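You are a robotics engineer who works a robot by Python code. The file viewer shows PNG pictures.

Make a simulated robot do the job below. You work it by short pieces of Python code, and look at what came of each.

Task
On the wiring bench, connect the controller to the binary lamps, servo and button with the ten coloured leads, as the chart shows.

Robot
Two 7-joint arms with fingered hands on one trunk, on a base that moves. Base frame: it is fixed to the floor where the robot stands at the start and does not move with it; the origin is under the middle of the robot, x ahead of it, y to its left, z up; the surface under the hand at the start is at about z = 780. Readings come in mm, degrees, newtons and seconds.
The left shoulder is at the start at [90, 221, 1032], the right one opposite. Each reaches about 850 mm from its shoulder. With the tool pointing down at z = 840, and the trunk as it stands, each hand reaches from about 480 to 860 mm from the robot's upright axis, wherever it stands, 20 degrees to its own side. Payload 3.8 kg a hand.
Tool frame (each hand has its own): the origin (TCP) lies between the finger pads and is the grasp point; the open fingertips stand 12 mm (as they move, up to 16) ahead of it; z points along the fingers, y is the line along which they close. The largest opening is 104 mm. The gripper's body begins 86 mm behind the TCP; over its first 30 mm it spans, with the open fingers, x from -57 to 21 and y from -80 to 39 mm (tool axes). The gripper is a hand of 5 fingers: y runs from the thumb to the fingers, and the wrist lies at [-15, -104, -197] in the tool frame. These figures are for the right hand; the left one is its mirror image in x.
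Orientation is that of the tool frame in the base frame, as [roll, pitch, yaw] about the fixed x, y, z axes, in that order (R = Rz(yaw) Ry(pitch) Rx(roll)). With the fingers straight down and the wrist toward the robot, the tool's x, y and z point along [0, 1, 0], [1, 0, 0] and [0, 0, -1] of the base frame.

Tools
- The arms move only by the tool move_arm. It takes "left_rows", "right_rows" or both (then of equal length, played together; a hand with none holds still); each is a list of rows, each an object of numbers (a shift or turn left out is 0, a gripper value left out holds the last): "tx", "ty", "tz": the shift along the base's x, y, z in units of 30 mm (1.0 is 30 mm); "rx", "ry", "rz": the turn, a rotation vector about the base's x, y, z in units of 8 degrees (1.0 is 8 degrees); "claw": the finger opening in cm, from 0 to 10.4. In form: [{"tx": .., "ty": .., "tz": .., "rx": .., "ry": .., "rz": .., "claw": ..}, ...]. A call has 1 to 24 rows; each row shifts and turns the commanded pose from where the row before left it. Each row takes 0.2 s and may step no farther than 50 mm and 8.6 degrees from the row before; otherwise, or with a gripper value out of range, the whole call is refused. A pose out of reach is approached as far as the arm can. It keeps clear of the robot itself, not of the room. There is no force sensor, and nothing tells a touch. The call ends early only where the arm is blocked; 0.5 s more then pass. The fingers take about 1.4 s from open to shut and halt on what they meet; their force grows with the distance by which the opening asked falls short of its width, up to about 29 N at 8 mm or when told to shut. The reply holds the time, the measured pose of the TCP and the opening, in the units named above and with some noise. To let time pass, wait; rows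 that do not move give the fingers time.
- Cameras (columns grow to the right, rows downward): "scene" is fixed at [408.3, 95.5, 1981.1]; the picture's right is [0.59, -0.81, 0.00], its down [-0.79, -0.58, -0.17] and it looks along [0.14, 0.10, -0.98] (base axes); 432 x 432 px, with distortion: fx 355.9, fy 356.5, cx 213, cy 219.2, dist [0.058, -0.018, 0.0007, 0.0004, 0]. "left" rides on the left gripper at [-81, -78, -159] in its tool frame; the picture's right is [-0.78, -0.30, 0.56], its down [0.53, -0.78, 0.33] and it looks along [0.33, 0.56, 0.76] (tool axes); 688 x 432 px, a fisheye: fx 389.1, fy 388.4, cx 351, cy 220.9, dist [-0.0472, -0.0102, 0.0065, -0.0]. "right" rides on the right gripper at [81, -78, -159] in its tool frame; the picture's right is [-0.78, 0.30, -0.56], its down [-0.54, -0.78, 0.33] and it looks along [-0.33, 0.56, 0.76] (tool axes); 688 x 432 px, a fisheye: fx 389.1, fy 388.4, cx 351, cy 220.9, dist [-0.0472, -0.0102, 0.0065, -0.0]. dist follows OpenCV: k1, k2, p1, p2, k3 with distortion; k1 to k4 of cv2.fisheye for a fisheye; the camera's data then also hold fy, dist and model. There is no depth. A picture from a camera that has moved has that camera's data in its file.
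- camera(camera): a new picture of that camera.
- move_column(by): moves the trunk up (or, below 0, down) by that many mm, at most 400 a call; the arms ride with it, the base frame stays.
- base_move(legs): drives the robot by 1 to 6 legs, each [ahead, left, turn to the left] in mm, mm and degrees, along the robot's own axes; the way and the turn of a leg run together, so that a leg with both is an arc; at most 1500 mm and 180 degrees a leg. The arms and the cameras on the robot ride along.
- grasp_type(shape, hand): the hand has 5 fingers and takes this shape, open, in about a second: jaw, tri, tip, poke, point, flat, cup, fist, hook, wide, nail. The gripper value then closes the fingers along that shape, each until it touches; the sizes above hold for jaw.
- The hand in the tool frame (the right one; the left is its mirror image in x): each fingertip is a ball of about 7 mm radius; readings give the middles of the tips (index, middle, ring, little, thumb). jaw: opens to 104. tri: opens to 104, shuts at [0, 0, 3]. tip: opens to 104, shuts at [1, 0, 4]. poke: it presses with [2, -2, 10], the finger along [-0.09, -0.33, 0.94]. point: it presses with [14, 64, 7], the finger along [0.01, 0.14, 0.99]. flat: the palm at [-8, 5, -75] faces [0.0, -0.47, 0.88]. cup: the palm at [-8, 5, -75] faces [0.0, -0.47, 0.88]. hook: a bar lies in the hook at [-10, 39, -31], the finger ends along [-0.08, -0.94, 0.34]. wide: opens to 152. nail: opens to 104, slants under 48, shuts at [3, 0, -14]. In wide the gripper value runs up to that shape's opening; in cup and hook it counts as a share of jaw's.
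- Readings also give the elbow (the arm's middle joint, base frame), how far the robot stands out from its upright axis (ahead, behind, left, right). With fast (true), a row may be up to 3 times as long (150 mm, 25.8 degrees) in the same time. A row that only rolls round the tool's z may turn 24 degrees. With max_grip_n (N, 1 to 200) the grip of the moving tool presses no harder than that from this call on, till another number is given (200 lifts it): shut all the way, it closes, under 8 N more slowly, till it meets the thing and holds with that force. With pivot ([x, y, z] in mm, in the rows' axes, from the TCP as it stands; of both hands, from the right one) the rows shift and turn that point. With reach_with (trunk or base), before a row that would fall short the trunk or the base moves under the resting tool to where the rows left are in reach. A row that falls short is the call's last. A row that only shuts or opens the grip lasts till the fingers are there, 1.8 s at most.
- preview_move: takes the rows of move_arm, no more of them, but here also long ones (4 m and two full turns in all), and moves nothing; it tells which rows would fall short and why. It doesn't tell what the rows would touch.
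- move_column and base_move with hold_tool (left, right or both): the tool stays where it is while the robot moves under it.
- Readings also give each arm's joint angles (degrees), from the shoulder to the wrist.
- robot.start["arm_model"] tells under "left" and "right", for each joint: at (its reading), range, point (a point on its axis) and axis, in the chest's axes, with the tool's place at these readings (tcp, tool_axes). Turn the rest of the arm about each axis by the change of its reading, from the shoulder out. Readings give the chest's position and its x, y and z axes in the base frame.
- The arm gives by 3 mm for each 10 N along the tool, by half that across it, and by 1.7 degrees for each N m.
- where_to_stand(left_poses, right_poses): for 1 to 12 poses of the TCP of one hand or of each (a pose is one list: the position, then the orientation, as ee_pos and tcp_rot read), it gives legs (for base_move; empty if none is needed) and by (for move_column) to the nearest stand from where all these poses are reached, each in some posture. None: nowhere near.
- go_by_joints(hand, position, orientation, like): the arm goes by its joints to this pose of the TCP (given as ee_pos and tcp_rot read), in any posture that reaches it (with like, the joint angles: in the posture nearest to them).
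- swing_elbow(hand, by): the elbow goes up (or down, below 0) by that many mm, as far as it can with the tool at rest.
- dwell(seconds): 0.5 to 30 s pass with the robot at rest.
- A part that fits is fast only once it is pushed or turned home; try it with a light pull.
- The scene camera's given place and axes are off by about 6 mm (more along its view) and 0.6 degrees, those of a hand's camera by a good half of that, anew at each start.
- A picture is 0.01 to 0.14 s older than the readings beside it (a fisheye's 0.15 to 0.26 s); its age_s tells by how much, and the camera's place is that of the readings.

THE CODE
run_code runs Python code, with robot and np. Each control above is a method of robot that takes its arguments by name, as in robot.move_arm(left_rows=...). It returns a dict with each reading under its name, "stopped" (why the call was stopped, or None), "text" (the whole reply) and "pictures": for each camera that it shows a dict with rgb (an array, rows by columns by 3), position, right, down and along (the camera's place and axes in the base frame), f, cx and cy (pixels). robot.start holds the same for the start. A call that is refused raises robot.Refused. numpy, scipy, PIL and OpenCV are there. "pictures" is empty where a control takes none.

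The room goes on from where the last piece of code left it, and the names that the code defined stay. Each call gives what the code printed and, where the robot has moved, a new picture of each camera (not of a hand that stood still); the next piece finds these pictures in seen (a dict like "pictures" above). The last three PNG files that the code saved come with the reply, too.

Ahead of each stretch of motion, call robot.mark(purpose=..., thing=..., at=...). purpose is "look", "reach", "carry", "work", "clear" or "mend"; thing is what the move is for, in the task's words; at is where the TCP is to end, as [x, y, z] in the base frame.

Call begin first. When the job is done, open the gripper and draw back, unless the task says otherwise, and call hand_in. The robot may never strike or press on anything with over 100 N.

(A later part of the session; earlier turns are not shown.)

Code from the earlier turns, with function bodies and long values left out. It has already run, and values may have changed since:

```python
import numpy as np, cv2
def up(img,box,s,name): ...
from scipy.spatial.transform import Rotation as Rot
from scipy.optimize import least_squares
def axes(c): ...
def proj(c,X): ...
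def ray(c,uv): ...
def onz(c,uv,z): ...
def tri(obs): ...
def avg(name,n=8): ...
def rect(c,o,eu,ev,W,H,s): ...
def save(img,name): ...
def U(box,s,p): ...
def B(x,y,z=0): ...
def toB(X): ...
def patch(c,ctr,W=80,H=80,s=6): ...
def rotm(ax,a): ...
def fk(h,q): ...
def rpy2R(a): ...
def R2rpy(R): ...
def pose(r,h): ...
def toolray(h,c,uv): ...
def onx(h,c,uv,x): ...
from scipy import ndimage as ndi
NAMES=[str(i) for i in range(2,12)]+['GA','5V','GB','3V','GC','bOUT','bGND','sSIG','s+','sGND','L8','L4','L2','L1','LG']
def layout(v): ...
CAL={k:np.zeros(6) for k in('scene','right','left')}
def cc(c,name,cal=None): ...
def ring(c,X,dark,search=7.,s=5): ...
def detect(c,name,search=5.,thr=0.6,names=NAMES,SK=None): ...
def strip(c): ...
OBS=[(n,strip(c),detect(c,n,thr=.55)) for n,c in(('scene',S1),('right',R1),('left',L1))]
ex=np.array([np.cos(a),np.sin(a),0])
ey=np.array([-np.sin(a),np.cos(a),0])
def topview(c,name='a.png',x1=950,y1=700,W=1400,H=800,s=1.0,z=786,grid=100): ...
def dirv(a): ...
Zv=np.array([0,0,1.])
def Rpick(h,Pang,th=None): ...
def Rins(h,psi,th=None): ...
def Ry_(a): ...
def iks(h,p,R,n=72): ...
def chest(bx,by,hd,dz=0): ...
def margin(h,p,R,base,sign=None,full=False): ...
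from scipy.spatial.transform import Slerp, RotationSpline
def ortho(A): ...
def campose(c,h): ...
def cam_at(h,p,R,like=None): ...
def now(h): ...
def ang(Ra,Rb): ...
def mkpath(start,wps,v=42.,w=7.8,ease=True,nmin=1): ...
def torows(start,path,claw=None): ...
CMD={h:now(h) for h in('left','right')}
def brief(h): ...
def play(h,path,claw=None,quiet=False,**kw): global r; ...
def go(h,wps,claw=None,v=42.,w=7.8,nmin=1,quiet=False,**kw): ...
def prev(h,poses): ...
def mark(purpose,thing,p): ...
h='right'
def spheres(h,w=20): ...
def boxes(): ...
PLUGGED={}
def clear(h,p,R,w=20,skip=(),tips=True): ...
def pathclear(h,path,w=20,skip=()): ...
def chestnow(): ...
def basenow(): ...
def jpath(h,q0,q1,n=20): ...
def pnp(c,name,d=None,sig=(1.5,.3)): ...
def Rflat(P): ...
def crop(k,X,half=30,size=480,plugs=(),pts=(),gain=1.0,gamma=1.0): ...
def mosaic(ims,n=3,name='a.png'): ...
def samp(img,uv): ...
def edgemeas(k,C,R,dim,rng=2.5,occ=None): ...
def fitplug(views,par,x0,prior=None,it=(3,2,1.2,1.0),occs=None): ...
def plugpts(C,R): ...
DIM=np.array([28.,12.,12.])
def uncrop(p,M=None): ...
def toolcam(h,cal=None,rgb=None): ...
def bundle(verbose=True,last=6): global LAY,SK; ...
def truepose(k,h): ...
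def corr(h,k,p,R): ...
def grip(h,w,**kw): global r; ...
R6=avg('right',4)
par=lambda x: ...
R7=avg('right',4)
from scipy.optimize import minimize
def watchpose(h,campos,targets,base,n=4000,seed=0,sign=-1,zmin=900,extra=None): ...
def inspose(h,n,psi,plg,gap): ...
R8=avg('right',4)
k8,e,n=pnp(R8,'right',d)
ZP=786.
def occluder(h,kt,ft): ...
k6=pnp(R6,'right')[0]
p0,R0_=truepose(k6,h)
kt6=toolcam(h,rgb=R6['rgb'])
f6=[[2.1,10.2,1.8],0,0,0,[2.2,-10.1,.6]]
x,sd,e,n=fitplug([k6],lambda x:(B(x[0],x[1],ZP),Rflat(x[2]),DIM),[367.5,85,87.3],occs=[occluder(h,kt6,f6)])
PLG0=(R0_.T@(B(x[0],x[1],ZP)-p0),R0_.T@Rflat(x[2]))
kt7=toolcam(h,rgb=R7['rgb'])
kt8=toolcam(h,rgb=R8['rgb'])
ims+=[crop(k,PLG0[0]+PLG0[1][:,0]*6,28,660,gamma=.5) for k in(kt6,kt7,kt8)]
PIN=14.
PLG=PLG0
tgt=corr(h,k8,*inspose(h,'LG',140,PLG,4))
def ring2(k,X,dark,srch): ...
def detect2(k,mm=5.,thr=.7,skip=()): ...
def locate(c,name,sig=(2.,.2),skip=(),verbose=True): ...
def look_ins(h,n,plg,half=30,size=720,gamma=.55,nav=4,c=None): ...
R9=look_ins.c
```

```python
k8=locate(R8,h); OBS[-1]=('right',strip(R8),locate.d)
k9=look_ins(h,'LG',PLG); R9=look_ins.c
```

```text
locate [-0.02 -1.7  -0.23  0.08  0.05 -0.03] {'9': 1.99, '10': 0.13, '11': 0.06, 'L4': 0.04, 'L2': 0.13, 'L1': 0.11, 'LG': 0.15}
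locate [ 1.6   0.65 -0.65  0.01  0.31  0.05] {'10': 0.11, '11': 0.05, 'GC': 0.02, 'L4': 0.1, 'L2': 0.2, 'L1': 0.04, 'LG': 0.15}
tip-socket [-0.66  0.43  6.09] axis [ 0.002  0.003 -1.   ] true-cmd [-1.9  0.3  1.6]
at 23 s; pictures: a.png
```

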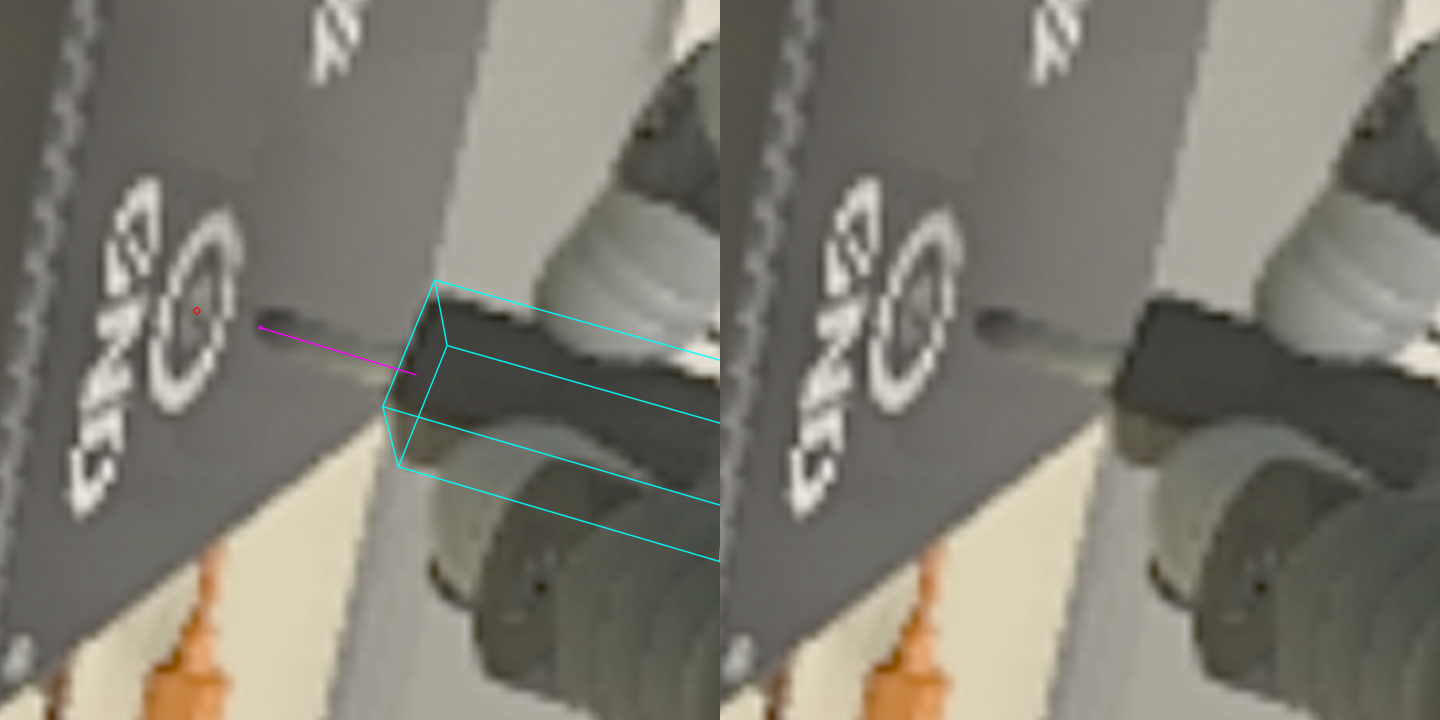

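```python
OBS.append(('right',strip(R9),locate.d))
mark('work','black lead, plug into LAMPS GND',CMD[h][0]-Zv*20)
p,R=CMD[h]; d=B(0.66,-0.43,0)
play(h,[(p+d-Zv*2,R),(p+d-Zv*5,R),(p+d-Zv*7.5,R),(p+d-Zv*9,R)])
k10=look_ins(h,'LG',PLG); R10=look_ins.c
```

```text
t 24.1 stopped None | right tcpB [ 604.7 -235.6  862.5] -cmd [-0.3 -1.3  0.3] [ 0.33 -0.25 -0.19] read-cam [1.  0.1 0.9] open 11.8 idx [ 1.1 10.6  3. ] th [  2.6 -11.1   1.9] 
  q [124.0, 38.5, -122.5, 82.9, 41.3, -33.5, 13.5] elbow [ 159. -385. 1089.] chest z 1042.6
locate [ 1.73 -0.7  -1.03  0.05  0.19  0.07] {'10': 0.16, '11': 0.11, 'GC': 0.32, 'L4': 0.06, 'L2': 0.3, 'L1': 0.06, 'LG': 0.1}
tip-socket [ 1.15 -0.19 -1.97] axis [ 0.002  0.003 -1.   ] true-cmd [-0.7  0.1  2.5]
at 24 s; pictures: scene, right, a.png
```

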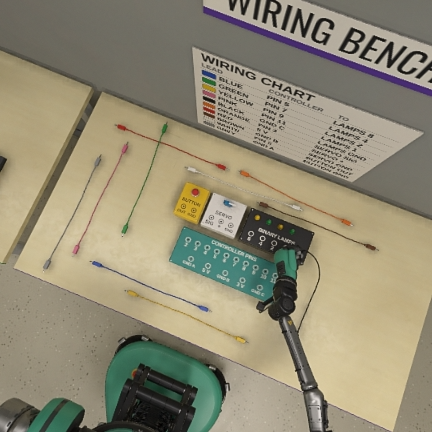

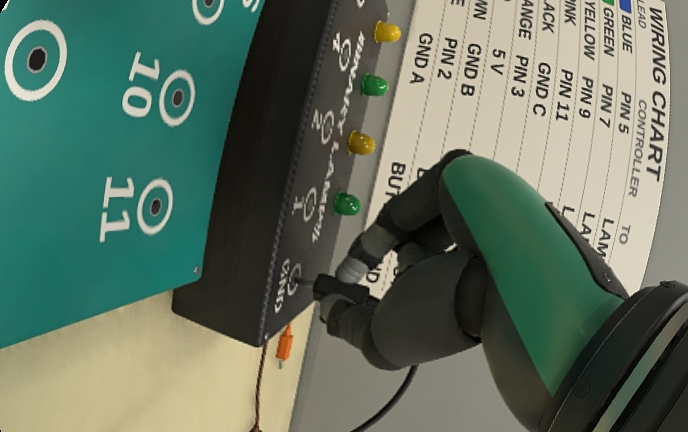

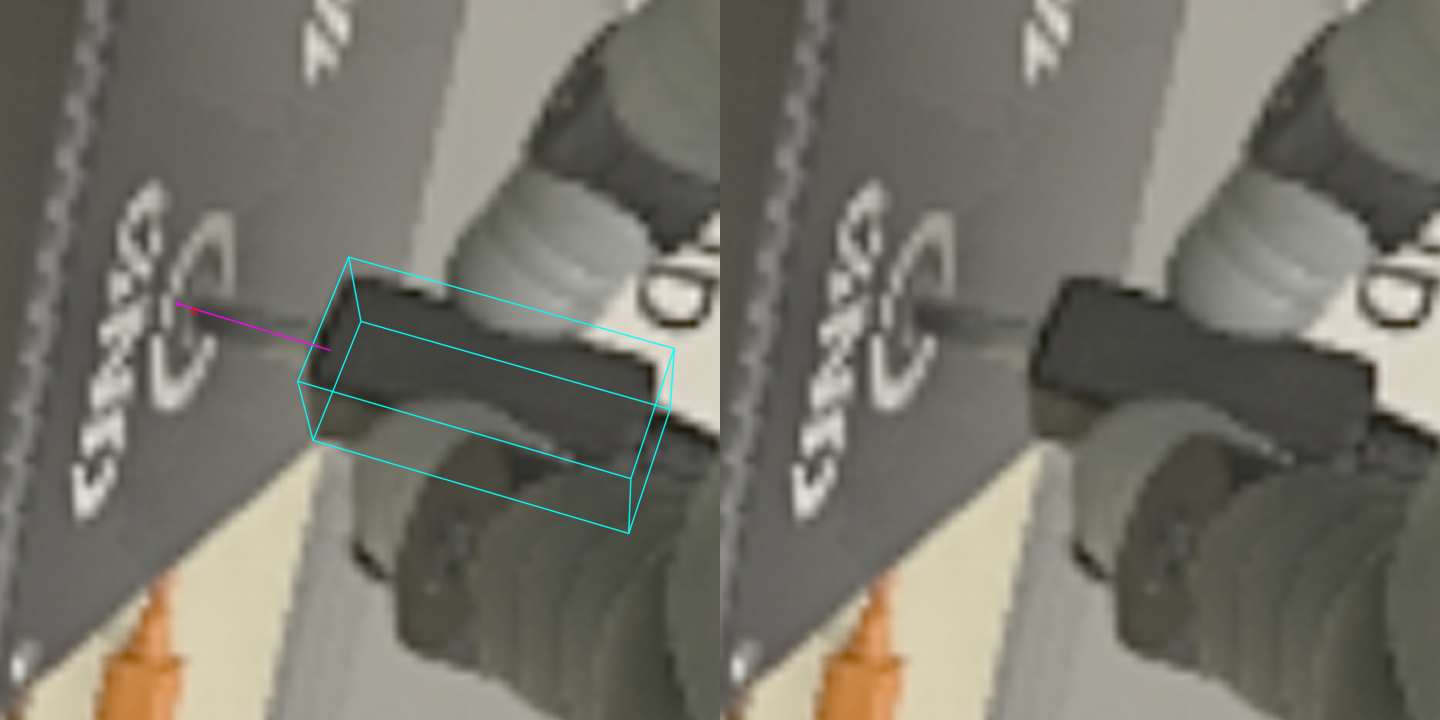

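```python
p,R=CMD[h]; d=B(-0.6,0.3,0)
play(h,[(p+d-Zv*2,R),(p+d-Zv*4.5,R),(p+d-Zv*7,R)])
k11=look_ins(h,'LG',PLG); R11=look_ins.c
```

```text
t 25.2 stopped None | right tcpB [ 602.8 -233.7  858.1] -cmd [-1.5  0.3  2.8] [ 0.4  -0.28 -0.14] read-cam [ 0.1  1.1 -0.3] open 11.2 idx [ 1.1 10.1  2.8] th [  0.3 -10.3   1.9] 
  q [123.2, 38.5, -122.2, 83.0, 40.3, -33.6, 14.1] elbow [ 158. -384. 1085.] chest z 1043.7
locate [-0.01 -0.93 -0.25  0.07  0.31  0.06] {'10': 0.16, '11': 0.09, 'GC': 0.16, 'L4': 0.14, 'L2': 0.29, 'L1': 0.15}
tip-socket [-0.12  1.7  -7.96] axis [ 0.005  0.004 -1.   ] true-cmd [-1.5  1.7  3.5]
at 25 s; pictures: scene, right, a.png
```

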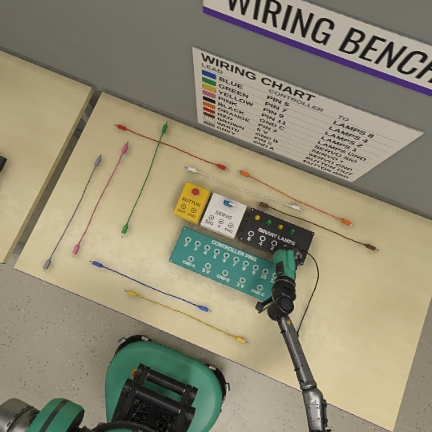

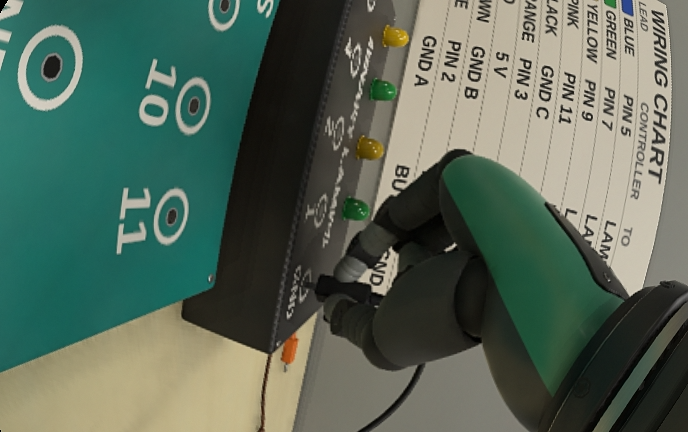

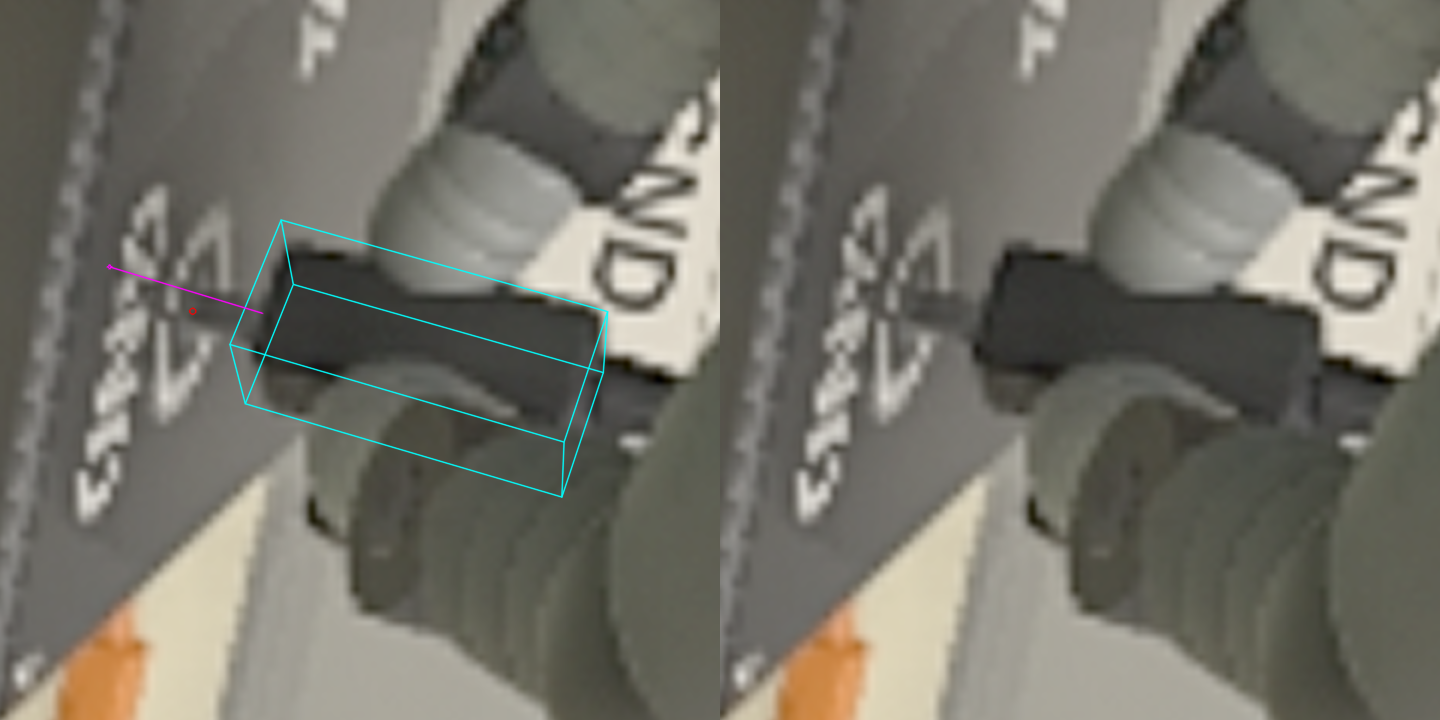

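```python
p,R=CMD[h]; d=B(0,-1.2,0)
play(h,[(p+d-Zv*2.5,R),(p+d-Zv*5.5,R),(p+d-Zv*8.5,R),(p+d-Zv*10.5,R)])
k12=look_ins(h,'LG',PLG); R12=look_ins.c
def seated(n,k,yaw=None):
    Rs=look_seat=None
im=crop(k12,SK['LG']+Zv*8,20,720,plugs=[(SK['LG']+Zv*14,Rins(h,140)@PLG[1])],pts=[SK['LG']],gamma=.45); save(np.hstack([im,crop(k12,SK['LG']+Zv*8,20,720,gamma=.45)]),'b.png')
```

```text
t 26.6 stopped None | right tcpB [ 601.7 -234.5  854.2] -cmd [-2.6  0.8  9.4] [ 0.15 -0.67 -0.12] read-cam [1.8 0.7 0.8] open 9.9 idx [ 1.1 10.1  2.8] th [-1.5 -9.6  1.7] 
  q [122.2, 38.6, -121.7, 82.8, 38.4, -33.5, 15.1] elbow [ 162. -384. 1084.] chest z 1043.9
locate [ 0.87 -1.75  0.41  0.07  0.3  -0.01] {'10': 0.33, '11': 0.08, 'GC': 0.26, 'L4': 0.19, 'L2': 0.14, 'L1': 0.31}
tip-socket [ -0.14   1.7  -11.28] axis [ 0.011 -0.002 -1.   ] true-cmd [-1.7  3.1 10.7]
at 27 s; pictures: scene, right, a.png, b.png
```

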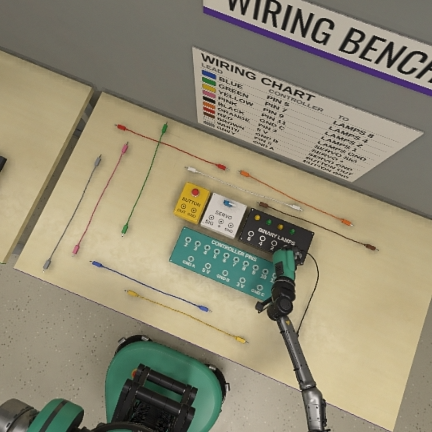

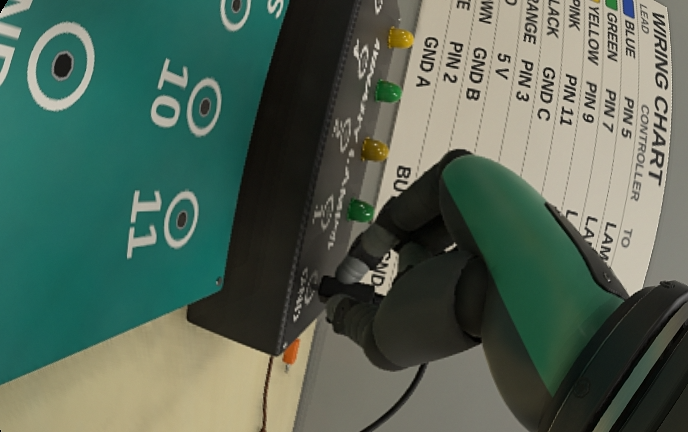

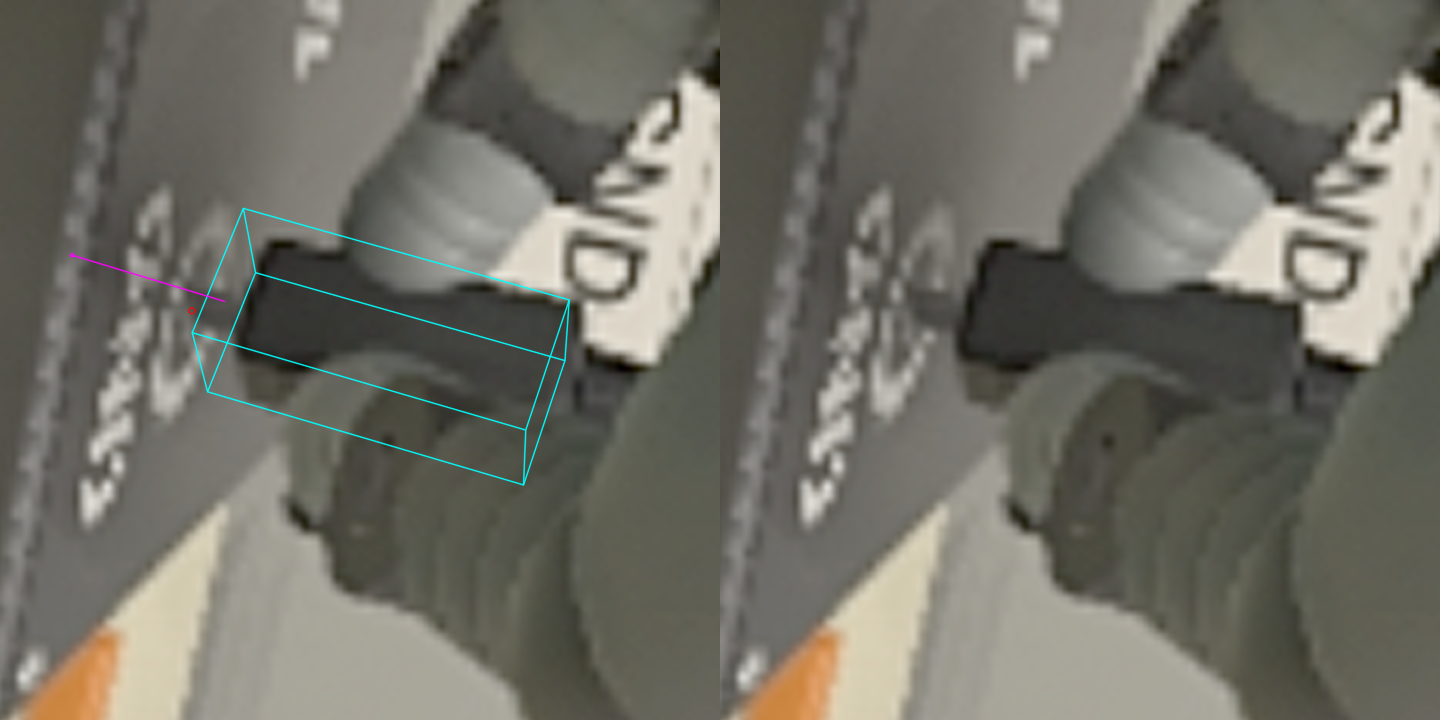

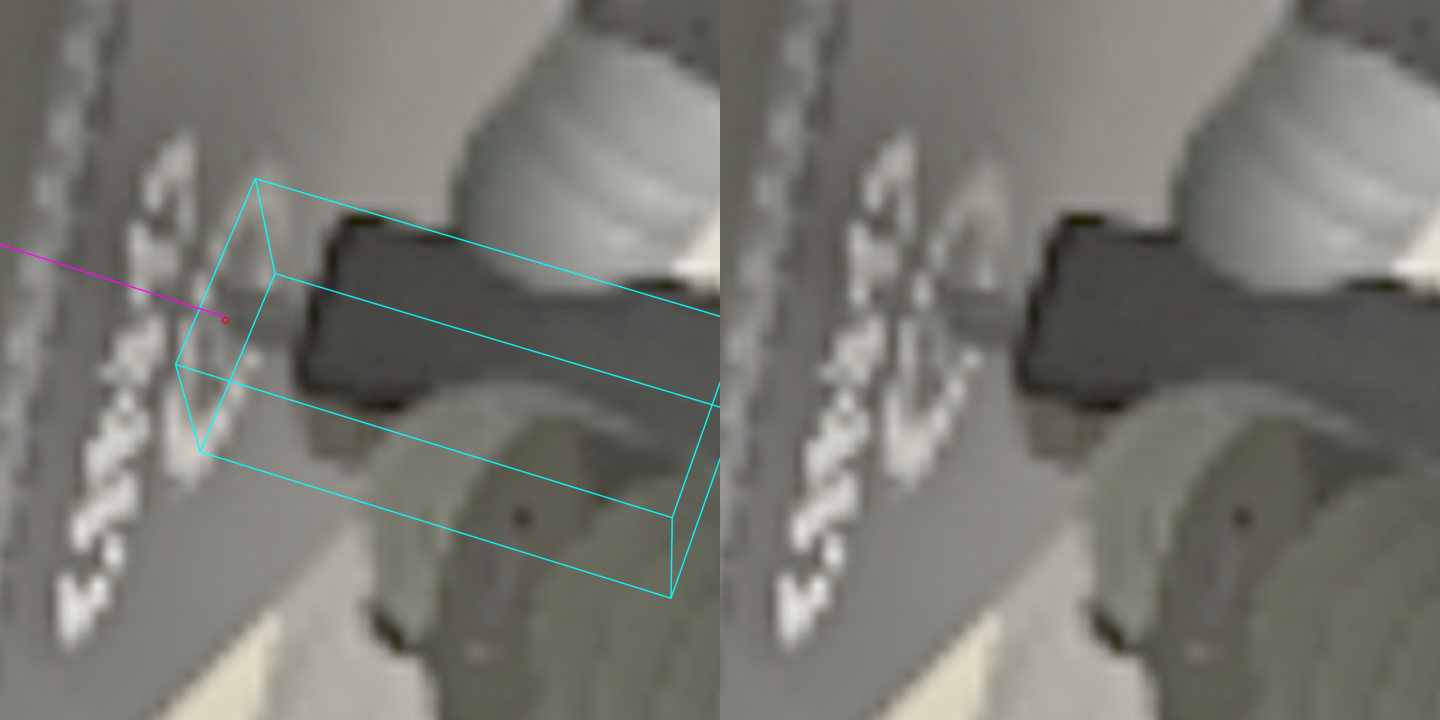

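```python
p,R=CMD[h]; d=dirv(254)*1.0
play(h,[(p+d*.5+Zv*3.5,R),(p+d+Zv*6.5,R)])
k13=look_ins(h,'LG',PLG); R13=look_ins.c
def upright(k,n,gap,yawR,name='b.png'):
    Rp=yawR.copy(); Rp=Rot.align_vectors([-Zv],[Rp[:,0]])[0].as_matrix()@Rp
    im=crop(k,SK[n]+Zv*12,24,720,plugs=[(SK[n]+Zv*(14+gap),Rp)],pts=[SK[n]],gamma=.45); save(np.hstack([im,crop(k,SK[n]+Zv*12,24,720,gamma=.45)]),name)
upright(k13,'LG',5,CMD[h][1]@PLG[1])
```

```text
t 27.3 stopped None | right tcpB [ 603.  -236.3  856.6] -cmd [-1.1 -0.1  5.3] [ 0.13 -0.35  0.15] read-cam [ 1.   1.9 -1.5] open 9.9 idx [ 1.1 10.1  2.8] th [  1.3 -10.8   1.6] 
  q [122.7, 38.9, -121.9, 83.2, 39.5, -33.5, 14.2] elbow [ 158. -384. 1084.] chest z 1043.7
locate [-0.9  -3.58 -0.68 -0.02  0.25  0.12] {'10': 0.16, '11': 0.08, 'GC': 0.11, 'L4': 0.32, 'L2': 0.48, 'L1': 0.08}
tip-socket [ -0.55   1.05 -11.02] axis [ 0.005 -0.    -1.   ] true-cmd [-1.6  3.3  4.4]
at 27 s; pictures: scene, a.png, b.png
```

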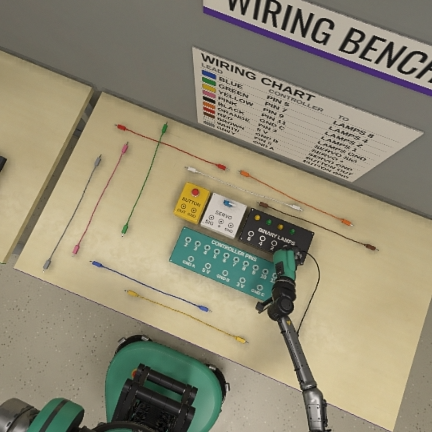

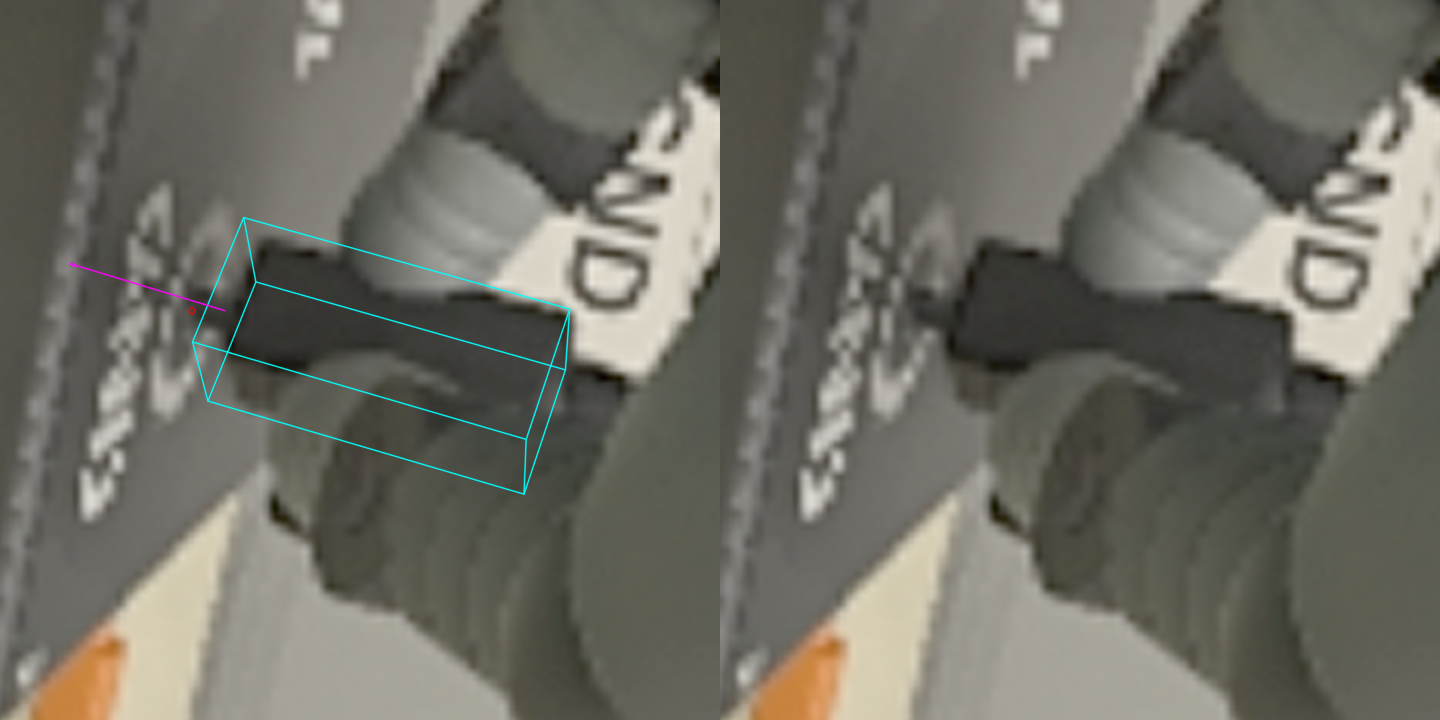

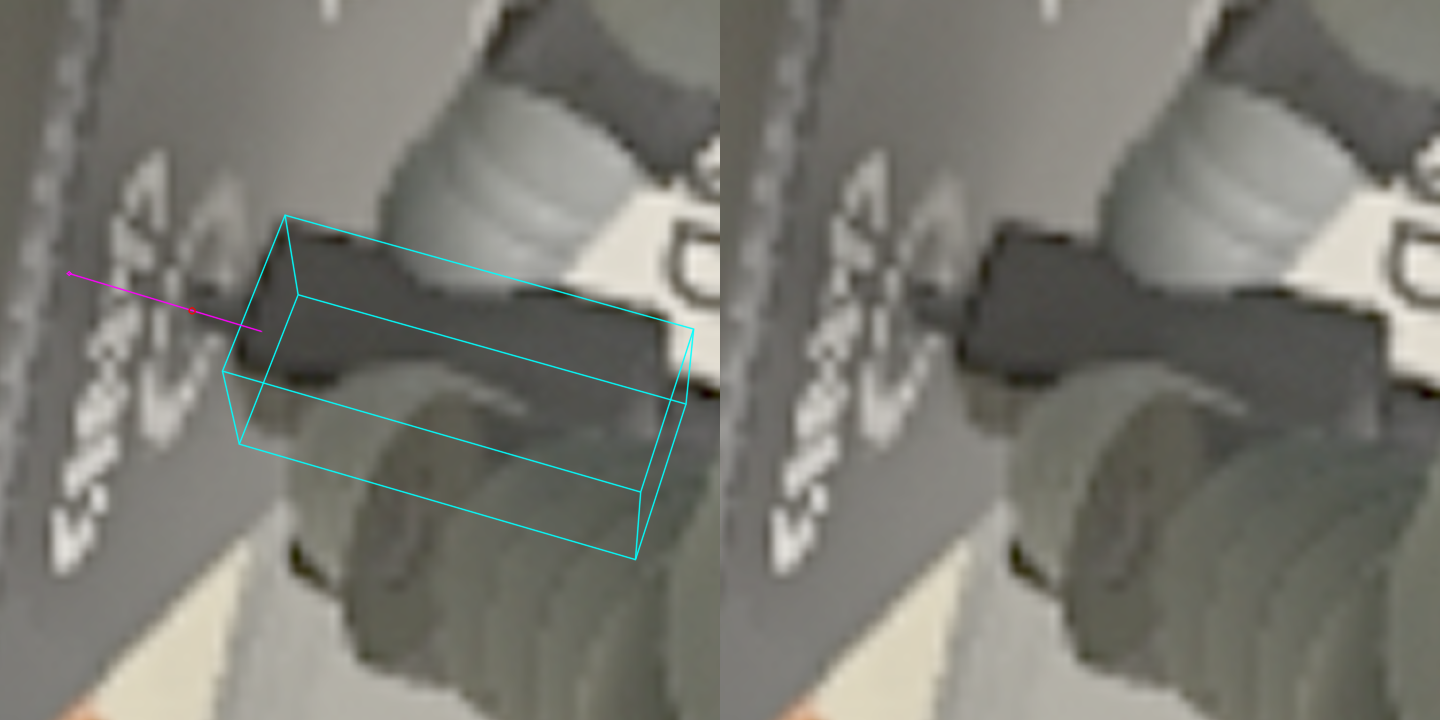

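```python
p,R=CMD[h]; path=[]; q=dirv(140)
for i in range(9):
    a=140+45*i; rad=1.8 if i<8 else 0
    path.append((p+dirv(a)*rad-Zv*(1+.8*i),R))
play(h,path)
k14=look_ins(h,'LG',PLG); R14=look_ins.c
upright(k14,'LG',0,CMD[h][1]@PLG[1])
```

```text
t 29.3 stopped None | right tcpB [ 602.  -234.2  849.9] -cmd [-2.1  2.   6.1] [ 0.13 -0.52  0.02] read-cam [ 1.8 -0.   0.4] open 10.0 idx [ 1.1 10.1  2.8] th [  1.3 -10.8   1.6] 
  q [121.6, 38.8, -121.4, 82.9, 38.1, -33.5, 14.9] elbow [ 161. -385. 1080.] chest z 1043.4
locate [ 1.95 -0.28  0.38 -0.01 -0.02  0.09] {'10': 0.28, '11': 0.37, 'GC': 0.11, 'L4': 0.05, 'L2': 0.22, 'L1': 0.09}
tip-socket [ -0.35   0.38 -15.2 ] axis [ 0.004 -0.    -1.   ] true-cmd [-1.4  2.7  7.7]
at 29 s; pictures: scene, right, a.png, b.png
```

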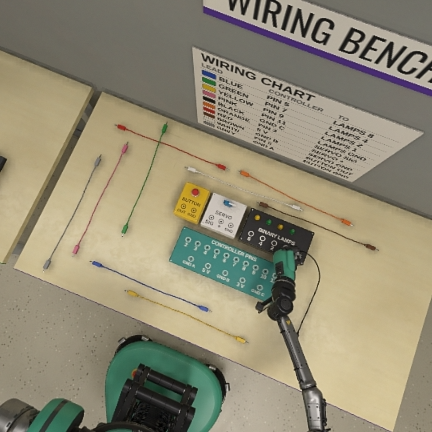

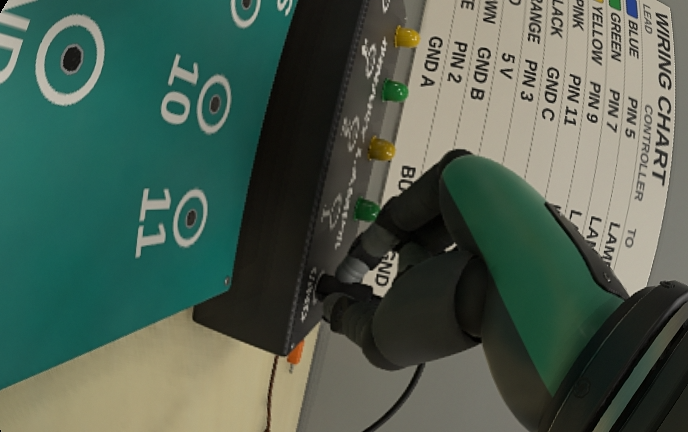

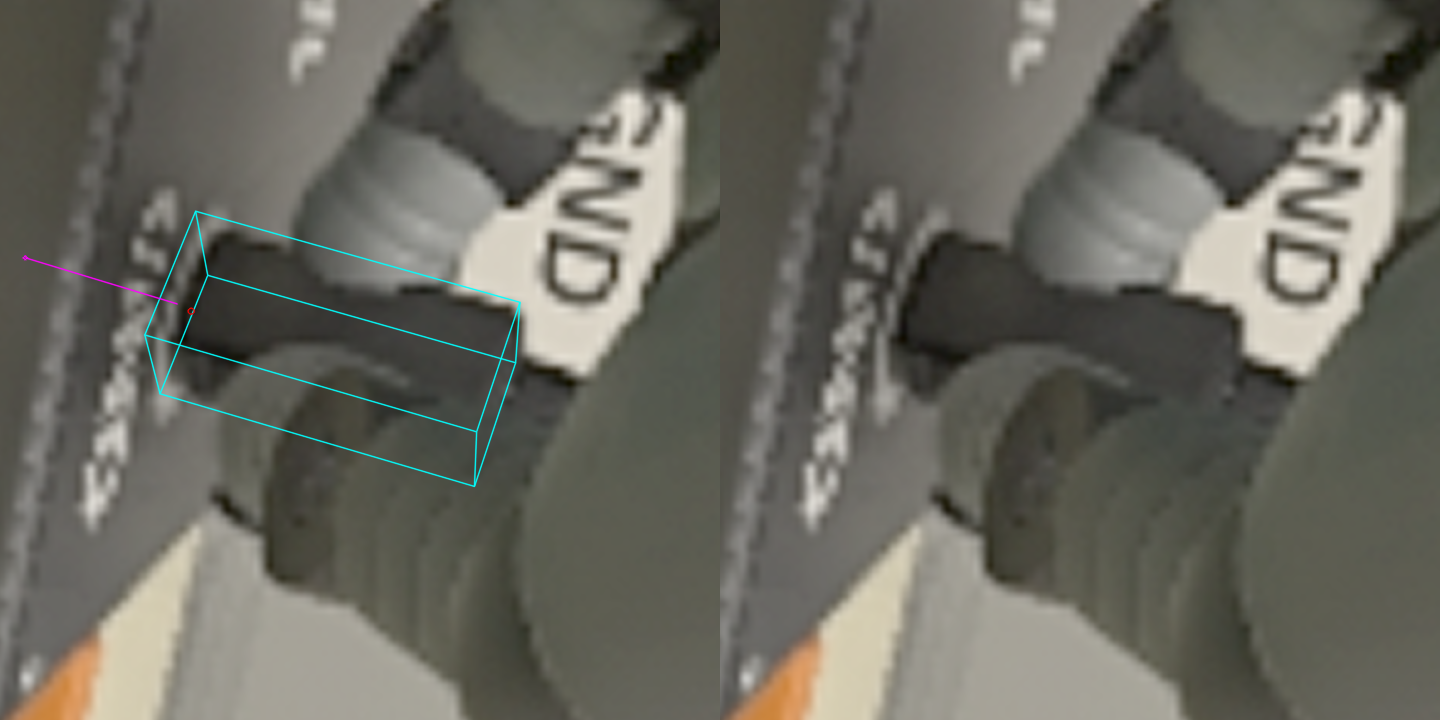

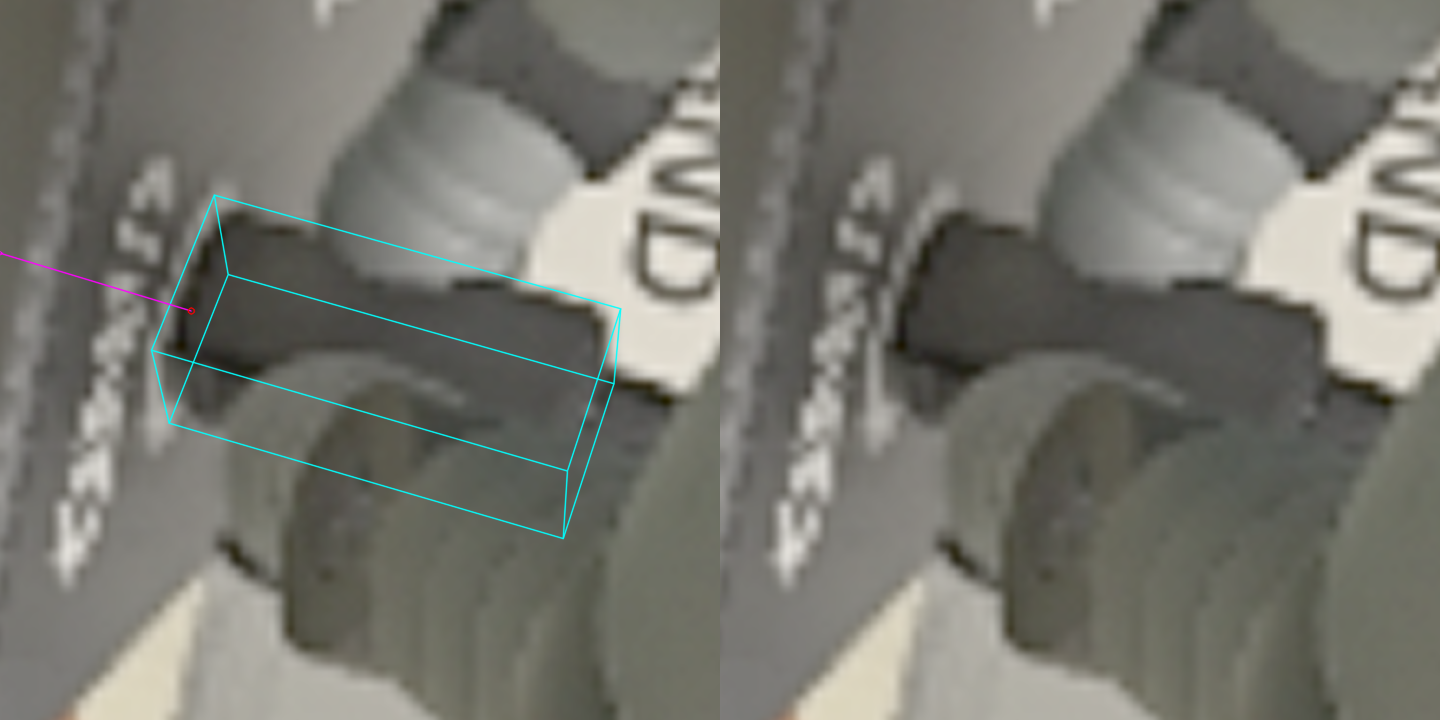

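```python
p,R=CMD[h]; d=B(-0.3,1.3,0)
play(h,[(p+d*.5+Zv*5,R),(p+d+Zv*8.5,R),(p+d+Zv*10,R)])
k15=look_ins(h,'LG',PLG); R15=look_ins.c
upright(k15,'LG',0,CMD[h][1]@PLG[1])
```

```text
t 30.4 stopped None | right tcpB [ 602.4 -236.1  852.8] -cmd [-1.4 -1.3 -1. ] [ 0.1   0.05 -0.05] read-cam [ 1.1  1.3 -0.3] open 10.0 idx [ 0.7 10.2  3.3] th [ 2.7 -9.8  2.3] 
  q [124.3, 38.5, -123.6, 83.4, 40.5, -33.3, 14.7] elbow [ 160. -384. 1088.] chest z 1040.0
locate [ 0.44 -1.4   0.17  0.05  0.17  0.02] {'10': 0.18, '11': 0.09, 'GC': 0.17, 'L4': 0.31, 'L2': 0.25, 'L1': 0.13}
tip-socket [ -0.4   -0.55 -13.42] axis [-0.003 -0.002 -1.   ] true-cmd [-0.9  0.5 -0.5]
at 30 s; pictures: scene, a.png, b.png
```

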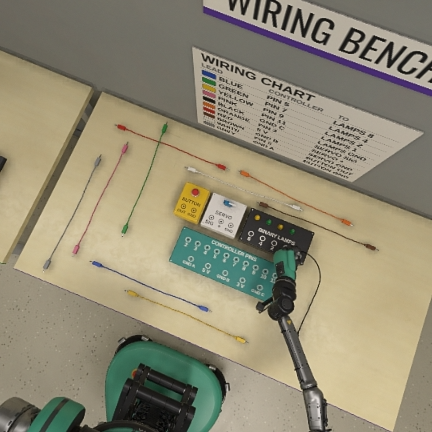

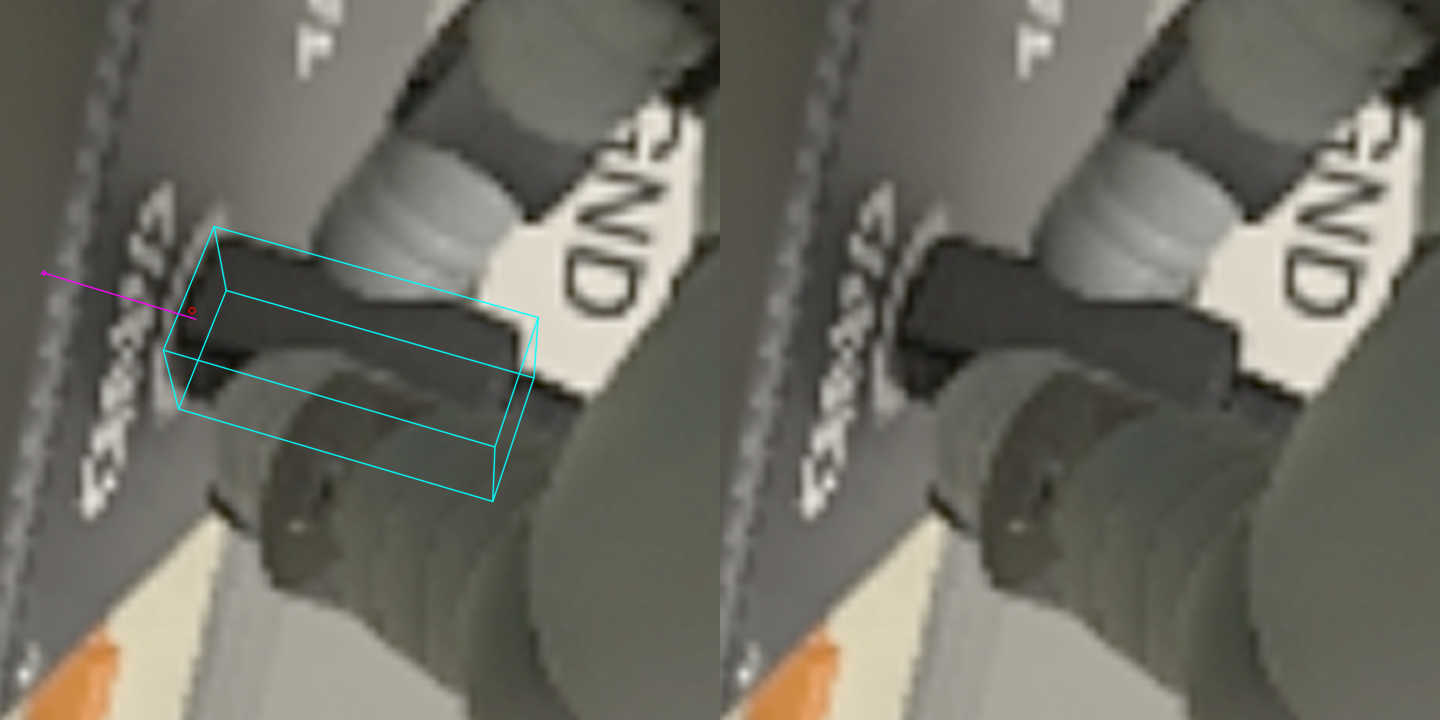

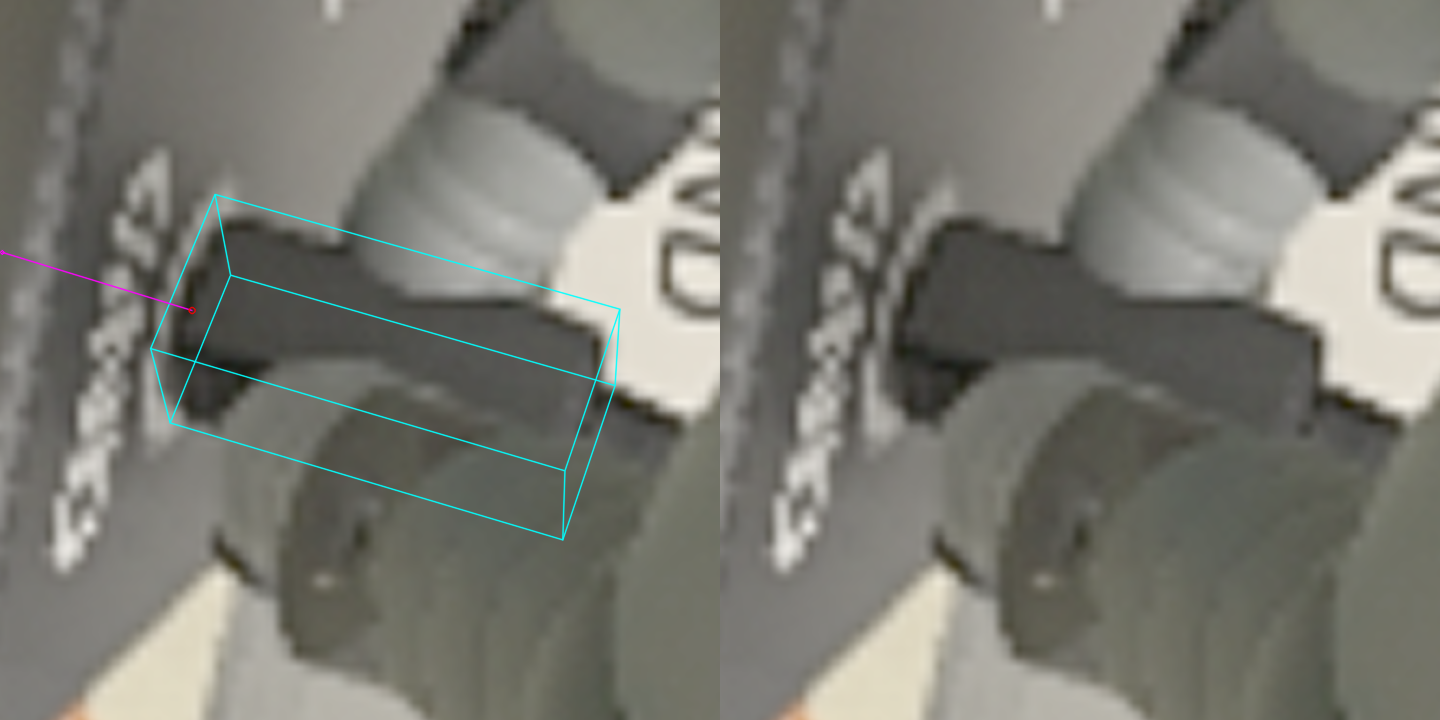

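```python
p,R=CMD[h]
play(h,[(p+Zv*1.5,R)])
k16=look_ins(h,'LG',PLG); R16=look_ins.c
upright(k16,'LG',0,CMD[h][1]@PLG[1])
```

```text
t 31.2 stopped None | right tcpB [ 603.1 -237.   854.2] -cmd [-0.8 -2.1 -1.1] [ 0.06 -0.05 -0.14] read-cam [0.4 1.4 1.4] open 10.4 idx [ 1.7 12.   4.5] th [  3.6 -10.    1.1] 
  q [124.4, 38.4, -123.5, 83.3, 40.7, -33.3, 14.4] elbow [ 160. -384. 1088.] chest z 1040.0
locate [ 0.16 -1.59 -0.36  0.09  0.06 -0.05] {'10': 0.26, '11': 0.03, 'GC': 0.49, 'L4': 0.15, 'L2': 0.09, 'L1': 0.16}
tip-socket [ -0.1   -1.06 -12.35] axis [-0.003 -0.003 -1.   ] true-cmd [-0.6  0.  -1. ]
at 31 s; pictures: scene, a.png, b.png
```

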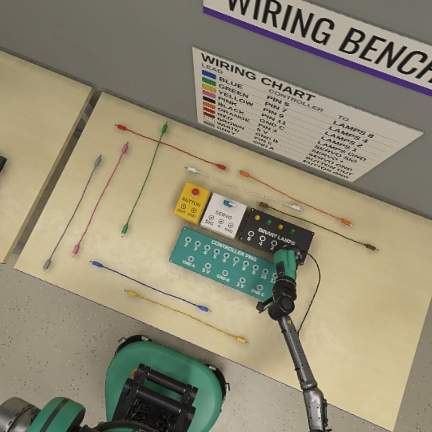

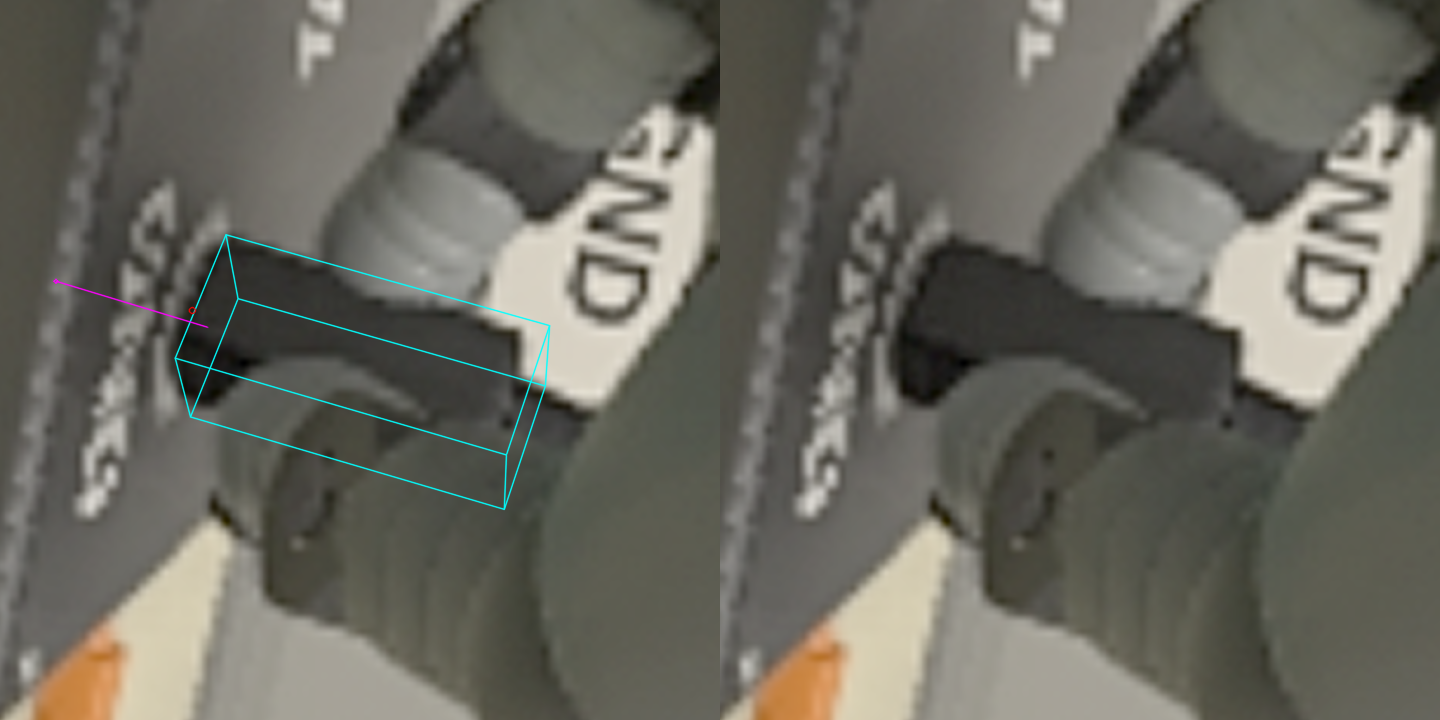

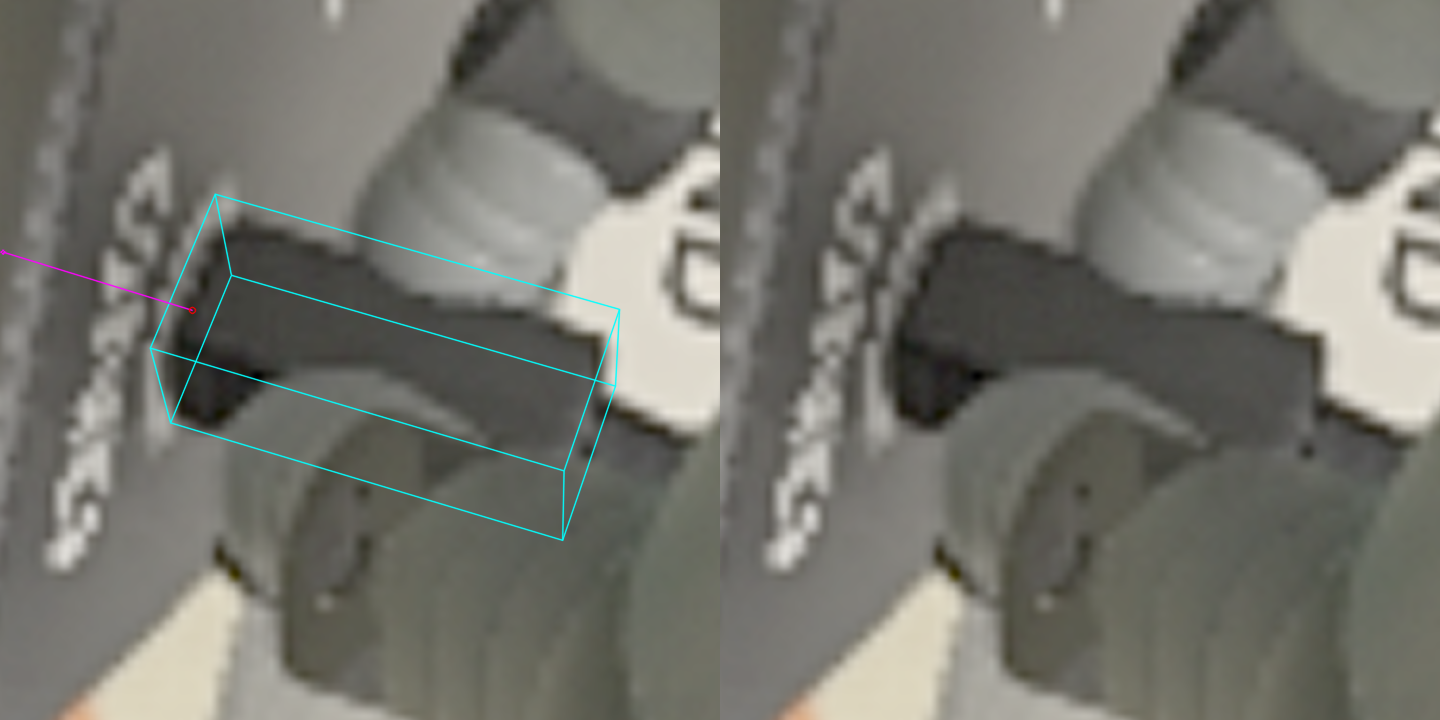

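```python
PLUGGED['LG']='black'
p,R=CMD[h]; back=-R[:,2]
tgt=B(420,-60,960); mark('clear','black lead, plug in LAMPS GND',tgt)
grip(h,30)
Rn=Slerp([0,1],Rot.from_matrix([R,Rpick(h,180)]))(0.3).as_matrix()
path=mkpath(CMD[h],[(p+back*35,R),(tgt,Rn)]); print(pathclear(h,path,30,skip=('LG',)))
play(h,path)
R17=avg('right',4); k17=locate(R17,h); S4=avg('scene',6); topview(S4,'b.png',x1=800,y1=200,W=700,H=600,s=1.6)
```

```text
t 32.9 stopped None | right tcpB [ 602.9 -236.6  854.4] -cmd [-0.9 -1.7 -1. ] [ 0.1  -0.07 -0.12] read-cam [1.3 2.  0.9] open 29.6 idx [ 1.3 22.2  3.8] th [  0.  -22.4   3.8] 
  q [124.4, 38.4, -123.5, 83.2, 40.8, -33.2, 14.4] elbow [ 159. -383. 1088.] chest z 1040.1
(22.0, 'lamps', 0, 0)
t 35.1 stopped None | right tcpB [419.2 -61.  958.3] -cmd [-0.8 -1.  -1.7] [ 0.12 -0.29 -0.05] read-cam [ 1.2 -0.6  0.3] open 29.8 idx [ 1.3 22.2  3.8] th [  0.  -22.4   3.8] 
  q [141.9, 35.4, -110.7, 103.7, 91.1, -55.6, -1.2] elbow [ 135. -370. 1168.] chest z 1040.5
locate [-0.94 -0.26 -0.3   0.01  0.33 -0.09] (21, np.float64(0.25))
at 35 s; pictures: scene, right, b.png
```

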